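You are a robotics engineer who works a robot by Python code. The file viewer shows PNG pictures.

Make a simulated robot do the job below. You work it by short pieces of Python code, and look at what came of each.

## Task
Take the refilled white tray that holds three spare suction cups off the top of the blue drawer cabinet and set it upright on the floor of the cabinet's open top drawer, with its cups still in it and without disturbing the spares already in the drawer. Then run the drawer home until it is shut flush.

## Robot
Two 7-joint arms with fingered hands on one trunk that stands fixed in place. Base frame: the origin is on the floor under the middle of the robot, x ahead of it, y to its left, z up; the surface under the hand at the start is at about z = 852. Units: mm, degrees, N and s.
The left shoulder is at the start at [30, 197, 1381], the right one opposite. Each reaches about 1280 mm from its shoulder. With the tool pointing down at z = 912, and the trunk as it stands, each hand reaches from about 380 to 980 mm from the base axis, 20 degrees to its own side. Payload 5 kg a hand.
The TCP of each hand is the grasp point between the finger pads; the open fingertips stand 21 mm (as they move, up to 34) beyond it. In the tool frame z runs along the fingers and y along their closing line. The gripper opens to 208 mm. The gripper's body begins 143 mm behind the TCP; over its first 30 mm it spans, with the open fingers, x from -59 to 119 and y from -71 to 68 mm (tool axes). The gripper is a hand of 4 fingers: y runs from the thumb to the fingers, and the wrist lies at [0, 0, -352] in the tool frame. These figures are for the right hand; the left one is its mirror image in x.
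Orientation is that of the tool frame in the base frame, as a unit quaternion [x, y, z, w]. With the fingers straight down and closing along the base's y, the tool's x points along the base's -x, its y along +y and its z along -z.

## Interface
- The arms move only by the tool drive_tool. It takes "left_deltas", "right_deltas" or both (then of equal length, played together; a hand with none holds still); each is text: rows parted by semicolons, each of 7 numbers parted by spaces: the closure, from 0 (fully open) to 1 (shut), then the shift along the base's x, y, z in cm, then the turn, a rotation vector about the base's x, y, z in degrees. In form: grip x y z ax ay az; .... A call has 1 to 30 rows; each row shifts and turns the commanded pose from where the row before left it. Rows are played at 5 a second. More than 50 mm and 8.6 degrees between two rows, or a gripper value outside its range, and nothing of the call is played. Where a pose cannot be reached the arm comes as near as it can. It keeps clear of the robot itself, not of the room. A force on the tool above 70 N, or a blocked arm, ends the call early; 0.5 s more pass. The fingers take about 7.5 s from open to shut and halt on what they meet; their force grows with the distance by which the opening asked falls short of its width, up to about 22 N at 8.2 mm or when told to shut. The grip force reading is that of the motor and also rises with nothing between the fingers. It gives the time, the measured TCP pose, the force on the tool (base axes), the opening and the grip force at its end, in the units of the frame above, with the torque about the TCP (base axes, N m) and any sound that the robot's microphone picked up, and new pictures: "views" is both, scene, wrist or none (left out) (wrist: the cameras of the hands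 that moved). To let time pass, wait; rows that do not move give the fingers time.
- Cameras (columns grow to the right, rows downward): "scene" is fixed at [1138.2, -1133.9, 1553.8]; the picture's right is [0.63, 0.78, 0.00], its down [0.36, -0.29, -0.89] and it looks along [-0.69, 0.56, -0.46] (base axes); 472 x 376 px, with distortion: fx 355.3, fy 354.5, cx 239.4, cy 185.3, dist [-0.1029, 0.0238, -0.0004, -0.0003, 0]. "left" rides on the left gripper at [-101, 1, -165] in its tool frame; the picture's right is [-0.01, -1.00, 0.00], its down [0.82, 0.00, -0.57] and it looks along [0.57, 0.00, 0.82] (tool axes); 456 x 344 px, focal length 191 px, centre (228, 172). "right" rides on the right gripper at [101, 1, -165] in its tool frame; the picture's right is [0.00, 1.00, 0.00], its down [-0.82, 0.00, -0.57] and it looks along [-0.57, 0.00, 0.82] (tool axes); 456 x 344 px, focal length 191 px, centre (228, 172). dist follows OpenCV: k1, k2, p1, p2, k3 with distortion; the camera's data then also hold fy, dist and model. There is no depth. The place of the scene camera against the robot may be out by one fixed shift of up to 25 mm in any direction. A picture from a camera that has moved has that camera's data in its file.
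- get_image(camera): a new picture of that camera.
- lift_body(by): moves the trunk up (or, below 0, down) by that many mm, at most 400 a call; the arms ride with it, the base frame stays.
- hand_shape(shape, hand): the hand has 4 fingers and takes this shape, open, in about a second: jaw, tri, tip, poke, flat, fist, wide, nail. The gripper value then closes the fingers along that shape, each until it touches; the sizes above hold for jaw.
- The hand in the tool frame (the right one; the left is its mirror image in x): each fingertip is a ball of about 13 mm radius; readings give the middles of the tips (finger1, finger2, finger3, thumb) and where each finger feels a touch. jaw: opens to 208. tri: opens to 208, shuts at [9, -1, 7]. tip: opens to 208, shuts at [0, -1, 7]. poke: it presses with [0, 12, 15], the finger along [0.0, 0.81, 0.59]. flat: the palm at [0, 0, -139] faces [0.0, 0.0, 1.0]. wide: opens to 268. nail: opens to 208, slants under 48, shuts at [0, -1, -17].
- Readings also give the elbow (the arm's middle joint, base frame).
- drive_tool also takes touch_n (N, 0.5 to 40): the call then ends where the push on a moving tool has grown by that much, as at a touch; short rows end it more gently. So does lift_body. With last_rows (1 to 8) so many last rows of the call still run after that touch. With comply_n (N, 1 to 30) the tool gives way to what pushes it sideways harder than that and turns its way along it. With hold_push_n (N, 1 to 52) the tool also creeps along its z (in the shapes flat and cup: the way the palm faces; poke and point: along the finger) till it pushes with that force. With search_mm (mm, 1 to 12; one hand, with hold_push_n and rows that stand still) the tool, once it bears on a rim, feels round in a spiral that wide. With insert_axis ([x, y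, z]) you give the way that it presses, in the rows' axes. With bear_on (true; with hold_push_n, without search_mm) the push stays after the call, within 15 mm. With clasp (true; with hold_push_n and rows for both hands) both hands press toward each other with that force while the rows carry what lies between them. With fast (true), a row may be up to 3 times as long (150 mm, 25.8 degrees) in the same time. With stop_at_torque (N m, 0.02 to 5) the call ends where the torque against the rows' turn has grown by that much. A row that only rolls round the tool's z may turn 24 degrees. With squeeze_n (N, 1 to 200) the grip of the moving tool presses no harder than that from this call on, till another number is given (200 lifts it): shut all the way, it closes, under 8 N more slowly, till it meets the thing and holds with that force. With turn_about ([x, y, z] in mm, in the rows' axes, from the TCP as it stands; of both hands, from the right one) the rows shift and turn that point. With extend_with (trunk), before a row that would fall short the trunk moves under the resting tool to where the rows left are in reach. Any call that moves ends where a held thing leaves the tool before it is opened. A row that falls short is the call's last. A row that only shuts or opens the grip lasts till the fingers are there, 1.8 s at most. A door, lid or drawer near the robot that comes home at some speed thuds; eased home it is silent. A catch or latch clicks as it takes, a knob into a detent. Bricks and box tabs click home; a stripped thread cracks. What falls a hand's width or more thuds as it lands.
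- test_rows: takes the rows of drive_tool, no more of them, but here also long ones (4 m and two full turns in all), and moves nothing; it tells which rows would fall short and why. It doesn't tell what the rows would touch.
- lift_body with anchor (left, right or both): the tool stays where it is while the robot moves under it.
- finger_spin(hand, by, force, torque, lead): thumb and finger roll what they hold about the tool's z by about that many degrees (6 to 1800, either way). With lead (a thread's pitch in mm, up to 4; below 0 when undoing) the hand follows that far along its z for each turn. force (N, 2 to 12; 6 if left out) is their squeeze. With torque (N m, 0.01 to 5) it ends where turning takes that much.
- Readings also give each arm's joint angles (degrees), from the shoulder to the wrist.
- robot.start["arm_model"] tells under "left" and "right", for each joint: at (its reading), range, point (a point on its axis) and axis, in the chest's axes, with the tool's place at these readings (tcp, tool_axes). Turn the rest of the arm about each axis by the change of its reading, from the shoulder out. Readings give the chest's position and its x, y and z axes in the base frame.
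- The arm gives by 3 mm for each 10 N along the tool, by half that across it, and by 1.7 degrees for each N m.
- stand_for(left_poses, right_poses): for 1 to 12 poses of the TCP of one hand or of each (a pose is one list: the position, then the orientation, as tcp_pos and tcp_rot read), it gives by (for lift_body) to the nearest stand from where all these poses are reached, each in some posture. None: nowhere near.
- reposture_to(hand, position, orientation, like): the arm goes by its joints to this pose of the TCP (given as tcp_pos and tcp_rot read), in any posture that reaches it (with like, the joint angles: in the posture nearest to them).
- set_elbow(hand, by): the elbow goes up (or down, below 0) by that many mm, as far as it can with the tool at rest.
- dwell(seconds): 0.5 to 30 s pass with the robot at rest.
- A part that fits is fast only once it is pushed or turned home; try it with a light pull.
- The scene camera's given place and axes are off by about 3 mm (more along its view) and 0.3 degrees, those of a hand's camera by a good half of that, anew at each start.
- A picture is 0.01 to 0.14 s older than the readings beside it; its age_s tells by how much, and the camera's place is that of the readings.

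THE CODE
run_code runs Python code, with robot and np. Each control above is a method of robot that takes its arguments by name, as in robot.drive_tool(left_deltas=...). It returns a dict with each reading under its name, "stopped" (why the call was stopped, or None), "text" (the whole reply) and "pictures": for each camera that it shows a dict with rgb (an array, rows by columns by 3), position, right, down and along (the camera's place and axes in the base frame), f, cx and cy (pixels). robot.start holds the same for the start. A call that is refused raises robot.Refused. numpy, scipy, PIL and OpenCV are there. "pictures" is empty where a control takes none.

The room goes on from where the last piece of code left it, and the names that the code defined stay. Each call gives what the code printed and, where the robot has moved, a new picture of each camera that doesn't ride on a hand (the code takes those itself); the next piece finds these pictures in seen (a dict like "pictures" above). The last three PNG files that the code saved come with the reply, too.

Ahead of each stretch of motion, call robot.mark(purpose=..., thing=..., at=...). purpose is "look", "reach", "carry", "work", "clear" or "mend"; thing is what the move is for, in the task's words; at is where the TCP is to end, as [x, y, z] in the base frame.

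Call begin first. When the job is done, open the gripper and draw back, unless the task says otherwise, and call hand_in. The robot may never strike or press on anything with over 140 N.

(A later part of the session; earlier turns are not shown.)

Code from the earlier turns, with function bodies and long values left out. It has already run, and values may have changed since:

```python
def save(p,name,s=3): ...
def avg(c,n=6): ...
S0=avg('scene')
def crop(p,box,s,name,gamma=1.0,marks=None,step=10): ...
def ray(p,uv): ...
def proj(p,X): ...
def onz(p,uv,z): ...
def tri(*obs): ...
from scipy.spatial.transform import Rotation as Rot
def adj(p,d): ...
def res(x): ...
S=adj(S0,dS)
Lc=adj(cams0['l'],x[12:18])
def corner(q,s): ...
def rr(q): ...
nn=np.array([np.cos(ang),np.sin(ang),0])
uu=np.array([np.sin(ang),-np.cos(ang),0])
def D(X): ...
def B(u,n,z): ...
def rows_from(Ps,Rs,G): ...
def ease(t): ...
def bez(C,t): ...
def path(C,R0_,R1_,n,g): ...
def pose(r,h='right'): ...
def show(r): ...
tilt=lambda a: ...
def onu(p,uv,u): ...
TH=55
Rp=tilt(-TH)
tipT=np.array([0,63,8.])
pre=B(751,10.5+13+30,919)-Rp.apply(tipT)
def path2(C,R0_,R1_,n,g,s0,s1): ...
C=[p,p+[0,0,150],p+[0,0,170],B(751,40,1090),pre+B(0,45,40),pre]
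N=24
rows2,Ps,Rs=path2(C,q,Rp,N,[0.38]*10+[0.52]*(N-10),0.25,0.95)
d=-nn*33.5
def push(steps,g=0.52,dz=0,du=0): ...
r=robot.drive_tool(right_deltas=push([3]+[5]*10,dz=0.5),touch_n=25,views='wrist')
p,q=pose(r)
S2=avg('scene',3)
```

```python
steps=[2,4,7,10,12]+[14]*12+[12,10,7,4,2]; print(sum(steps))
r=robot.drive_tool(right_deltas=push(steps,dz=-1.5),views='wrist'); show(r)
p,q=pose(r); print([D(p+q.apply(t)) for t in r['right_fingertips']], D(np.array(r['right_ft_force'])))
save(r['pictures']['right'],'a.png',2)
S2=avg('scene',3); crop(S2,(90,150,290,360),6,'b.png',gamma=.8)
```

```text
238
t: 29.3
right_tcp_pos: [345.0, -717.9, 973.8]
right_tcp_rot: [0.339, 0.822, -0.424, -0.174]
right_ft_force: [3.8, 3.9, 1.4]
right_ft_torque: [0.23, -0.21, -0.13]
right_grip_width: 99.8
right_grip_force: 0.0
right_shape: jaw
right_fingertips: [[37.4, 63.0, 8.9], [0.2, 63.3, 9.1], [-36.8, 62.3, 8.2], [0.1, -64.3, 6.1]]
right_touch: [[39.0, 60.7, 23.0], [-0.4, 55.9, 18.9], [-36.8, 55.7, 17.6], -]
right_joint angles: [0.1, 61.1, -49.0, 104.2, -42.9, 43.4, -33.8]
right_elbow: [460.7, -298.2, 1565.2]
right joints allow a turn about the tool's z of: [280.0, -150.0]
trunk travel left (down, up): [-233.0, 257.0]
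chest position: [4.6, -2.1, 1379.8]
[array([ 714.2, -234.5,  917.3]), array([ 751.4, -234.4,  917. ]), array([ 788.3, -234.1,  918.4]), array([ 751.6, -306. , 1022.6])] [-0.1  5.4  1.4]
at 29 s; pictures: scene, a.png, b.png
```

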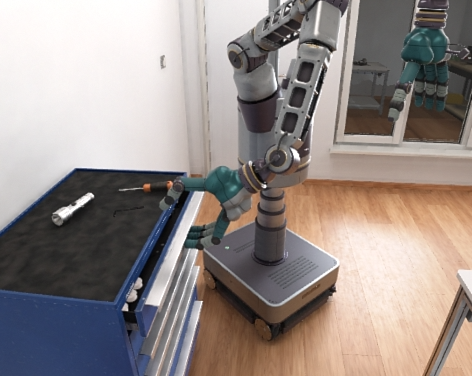

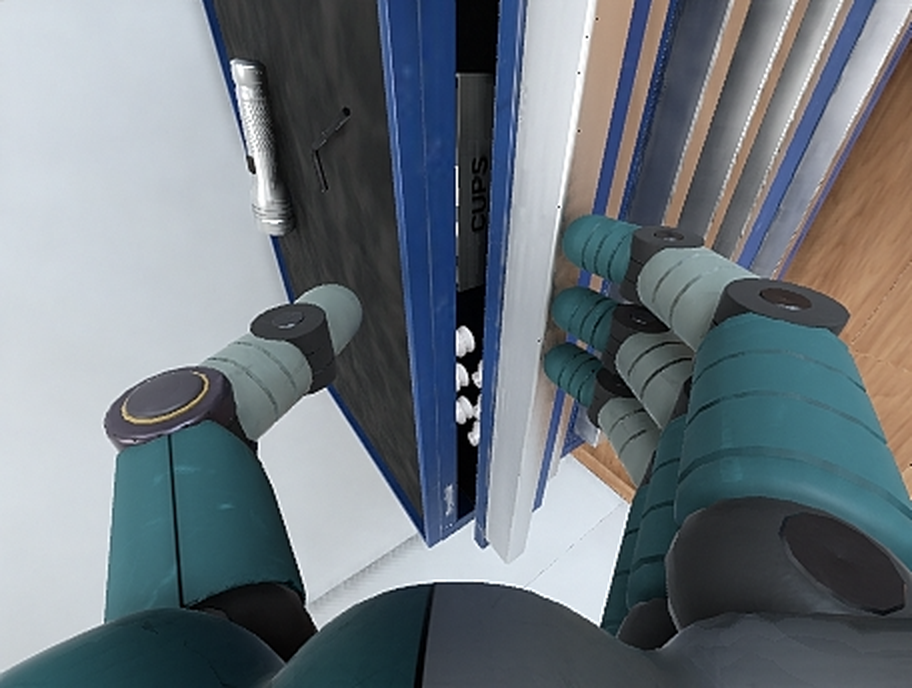

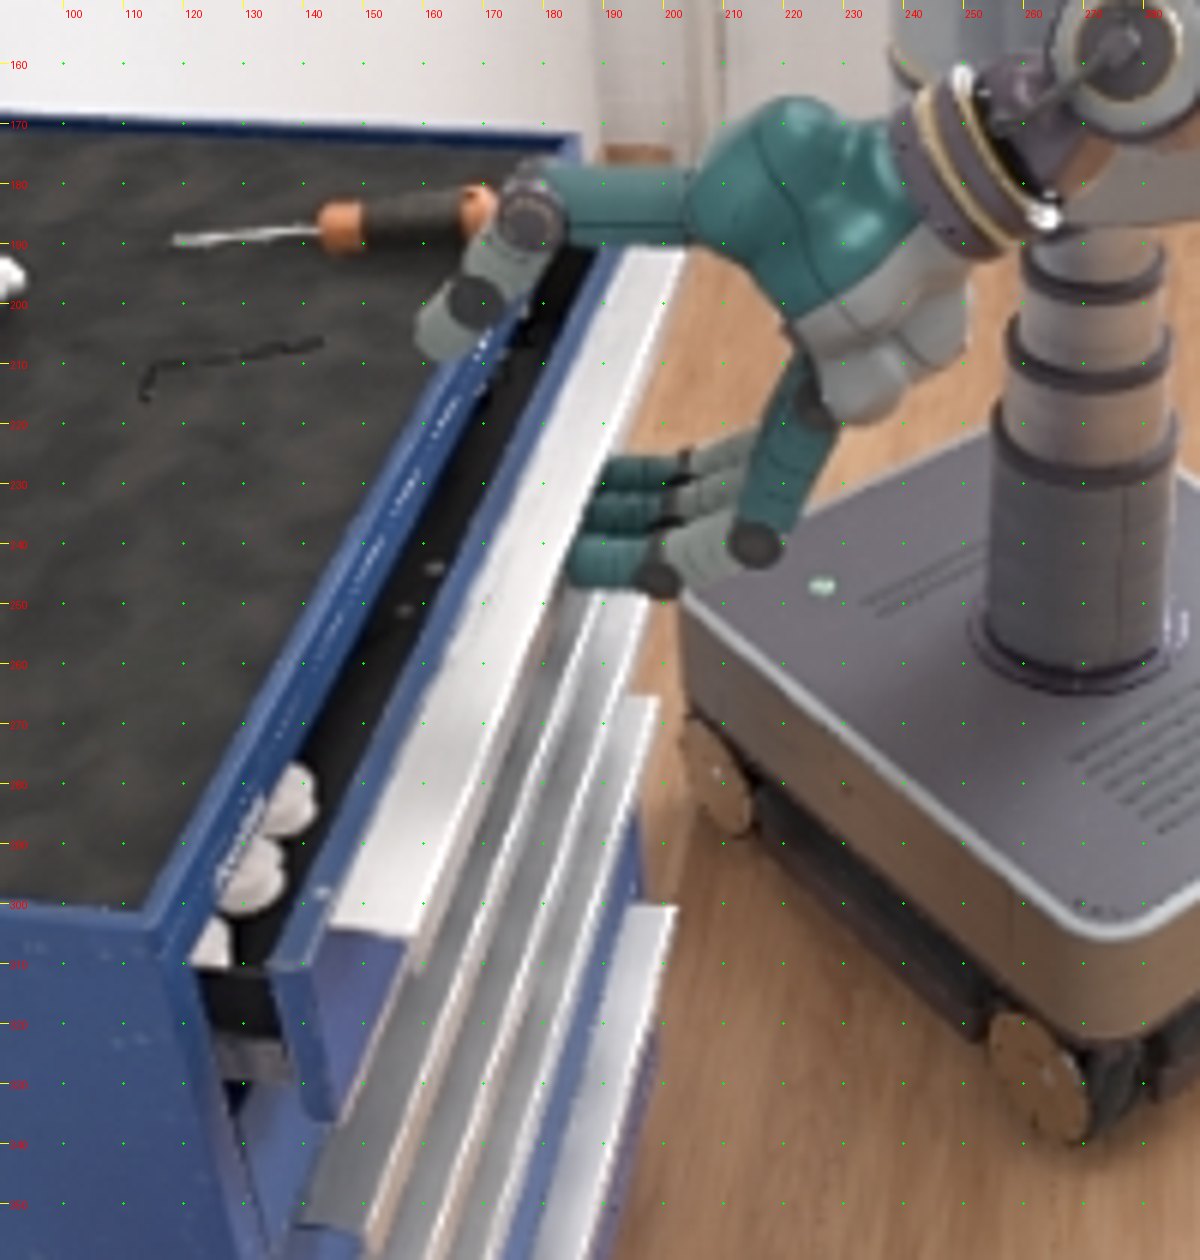

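```python
steps=[3,4,4,4,4,4,3,3,3]+[2]*12; print(sum(steps))
r=robot.drive_tool(right_deltas=push(steps,dz=1.5),touch_n=18,views='wrist'); show(r)
p,q=pose(r); print([D(p+q.apply(t)) for t in r['right_fingertips']], D(np.array(r['right_ft_force'])))
save(r['pictures']['right'],'a.png',2)
S2=avg('scene',3); crop(S2,(90,170,250,376),6,'b.png',gamma=.8)
```

```text
56
t: 34.3
right_tcp_pos: [314.1, -752.0, 977.5]
right_tcp_rot: [0.34, 0.83, -0.407, -0.171]
right_ft_force: [2.9, 1.6, 0.2]
right_ft_torque: [0.08, -0.14, -0.09]
right_grip_width: 98.2
right_grip_force: 0.1
right_shape: jaw
right_fingertips: [[37.4, 60.3, 7.5], [-0.1, 60.2, 8.1], [-37.2, 60.6, 8.0], [0.1, -64.3, 6.1]]
right_touch: [[38.6, 58.7, 19.7], [-0.2, 53.7, 17.7], [-37.2, 53.8, 17.6], -]
right_joint angles: [2.7, 58.8, -51.2, 106.2, -44.5, 38.4, -36.0]
right_elbow: [447.6, -322.1, 1574.3]
right joints allow a turn about the tool's z of: [290.0, -150.0]
trunk travel left (down, up): [-233.0, 257.0]
chest position: [5.7, -2.6, 1379.0]
heard: click
stopped in row 21 (right hand): the force on the tool changed by as much as was asked; the commanded pose now lies on the row's line, as far along as the tool got
[array([ 715.9, -279. ,  925.4]), array([ 753.4, -279.3,  924.9]), array([ 790.5, -278.9,  924.3]), array([ 754.3, -353.7, 1024.7])] [0.9 3.2 0.2]
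at 34 s; pictures: scene, a.png, b.png
```

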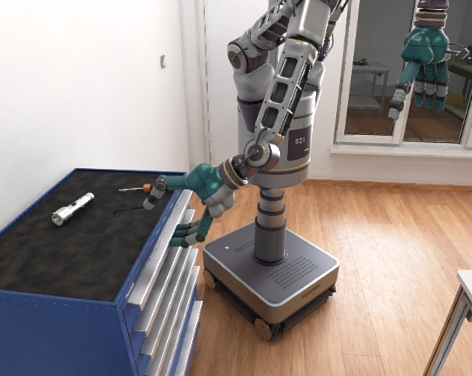

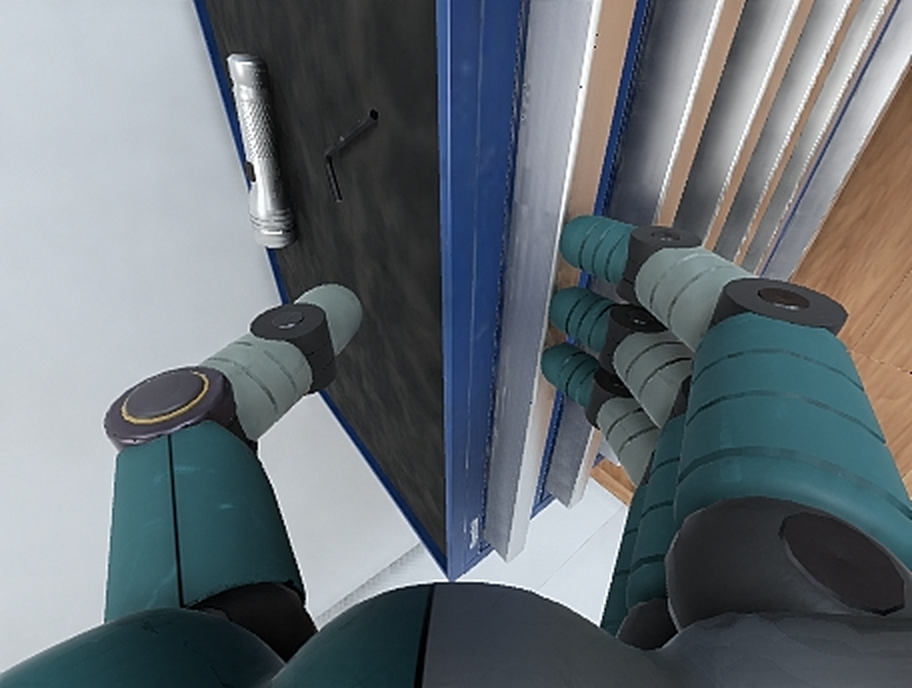

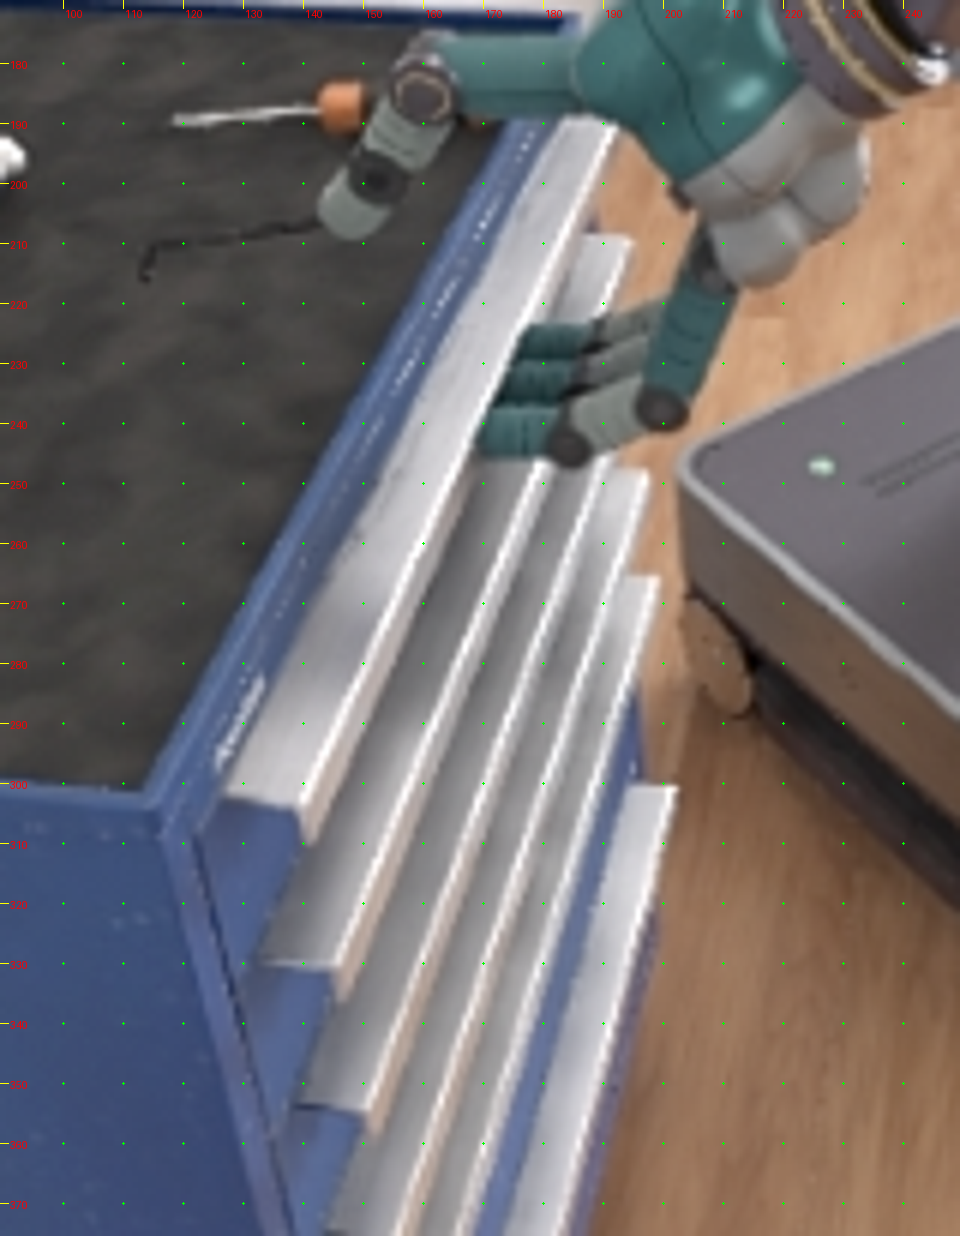

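```python
hs=[onu(S,uv,1040.6) for uv in [(140.3,304),(145.8,330.5),(151.2,354.5)]]; print(hs)
if abs(hs[0][1]-hs[1][1])<2.5:
    end=p+B(0,150,70)
    robot.mark(purpose='clear',thing='top drawer',at=[float(v) for v in end.round()])
    rows,_,_=path([p,p+B(0,80,0),end],q,q,15,[0.52]+[0.0]*14)
    r=robot.drive_tool(right_deltas=rows,views='wrist'); show(r)
    save(r['pictures']['right'],'a.png',2)
    S3=avg('scene',4); crop(S3,(90,170,250,376),6,'b.png',gamma=.8); crop(S3,(105,285,175,370),12,'c.png',gamma=.8,step=5)
```

```text
[array([1040.6, -289. ,  925.1]), array([1040.6, -288.8,  834. ]), array([1040.6, -287.8,  741.5])]
t: 37.6
right_tcp_pos: [418.2, -646.9, 1047.0]
right_tcp_rot: [0.338, 0.828, -0.413, -0.172]
right_ft_force: [-0.2, 0.3, 0.2]
right_ft_torque: [0.02, 0.01, 0.01]
right_grip_width: 207.1
right_grip_force: 0.0
right_shape: jaw
right_fingertips: [[36.2, 116.6, 9.1], [-0.5, 117.2, 7.8], [-36.5, 117.5, 9.1], [0.2, -120.1, 5.5]]
right_joint angles: [-7.9, 54.5, -46.4, 102.6, -38.6, 55.0, -37.7]
right_elbow: [438.9, -261.3, 1626.9]
right joints allow a turn about the tool's z of: [280.0, -150.0]
trunk travel left (down, up): [-233.0, 257.0]
chest position: [6.2, -1.1, 1379.7]
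at 38 s; pictures: scene, a.png, b.png, c.png
```

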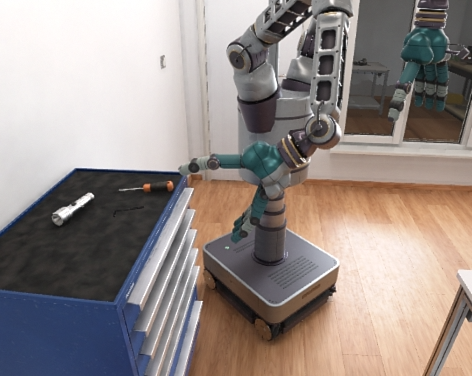

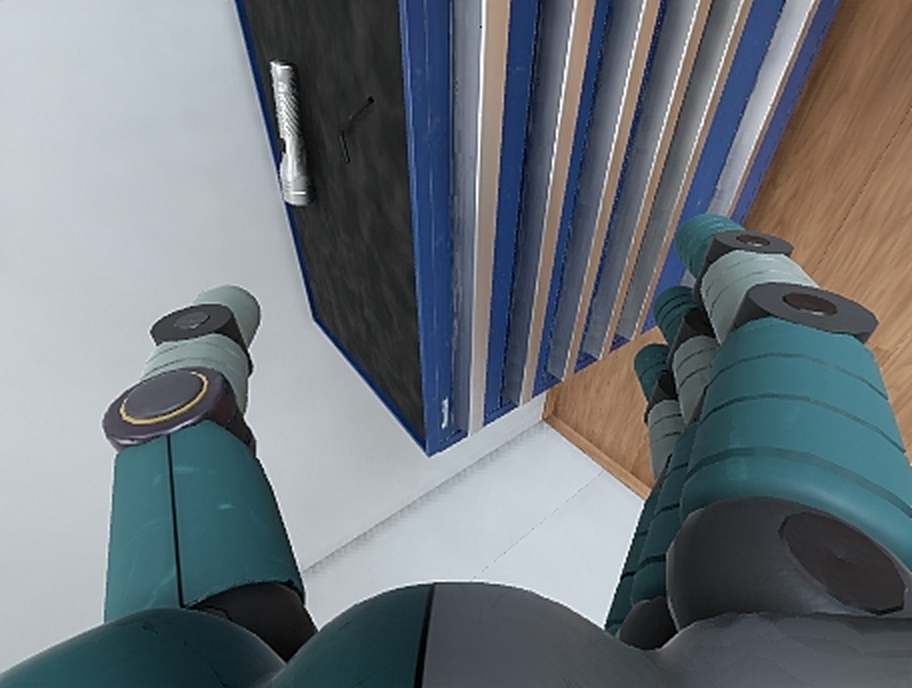

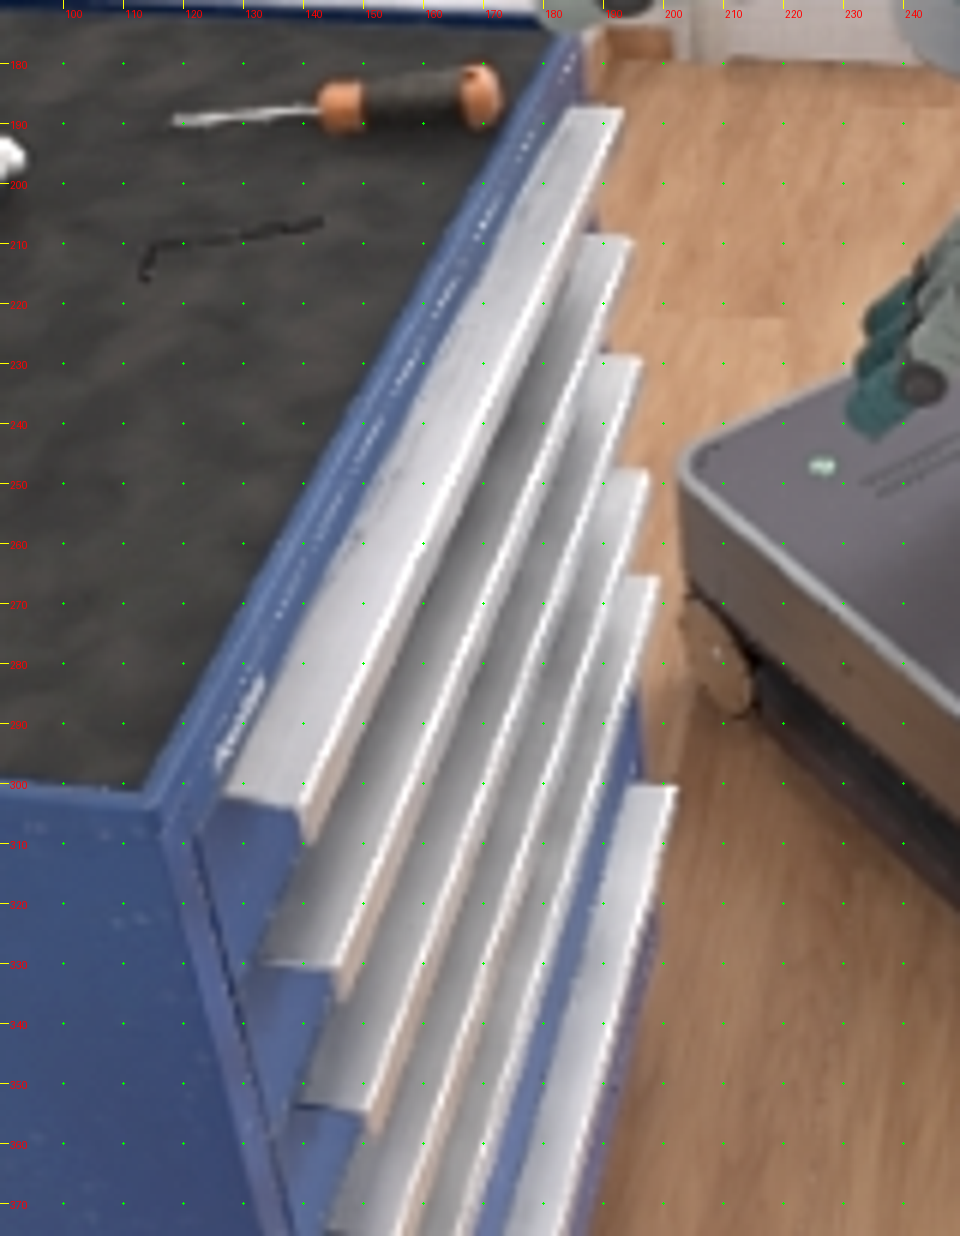

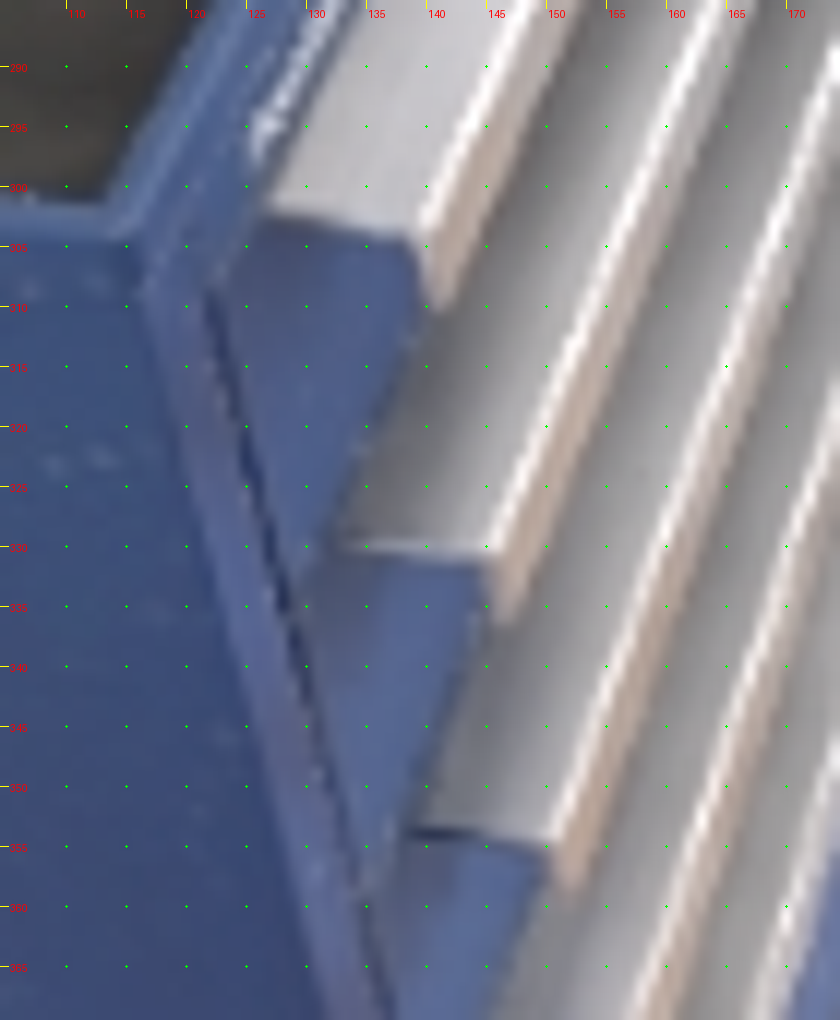

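Request:
hand_in()

```text
Handed in.
```

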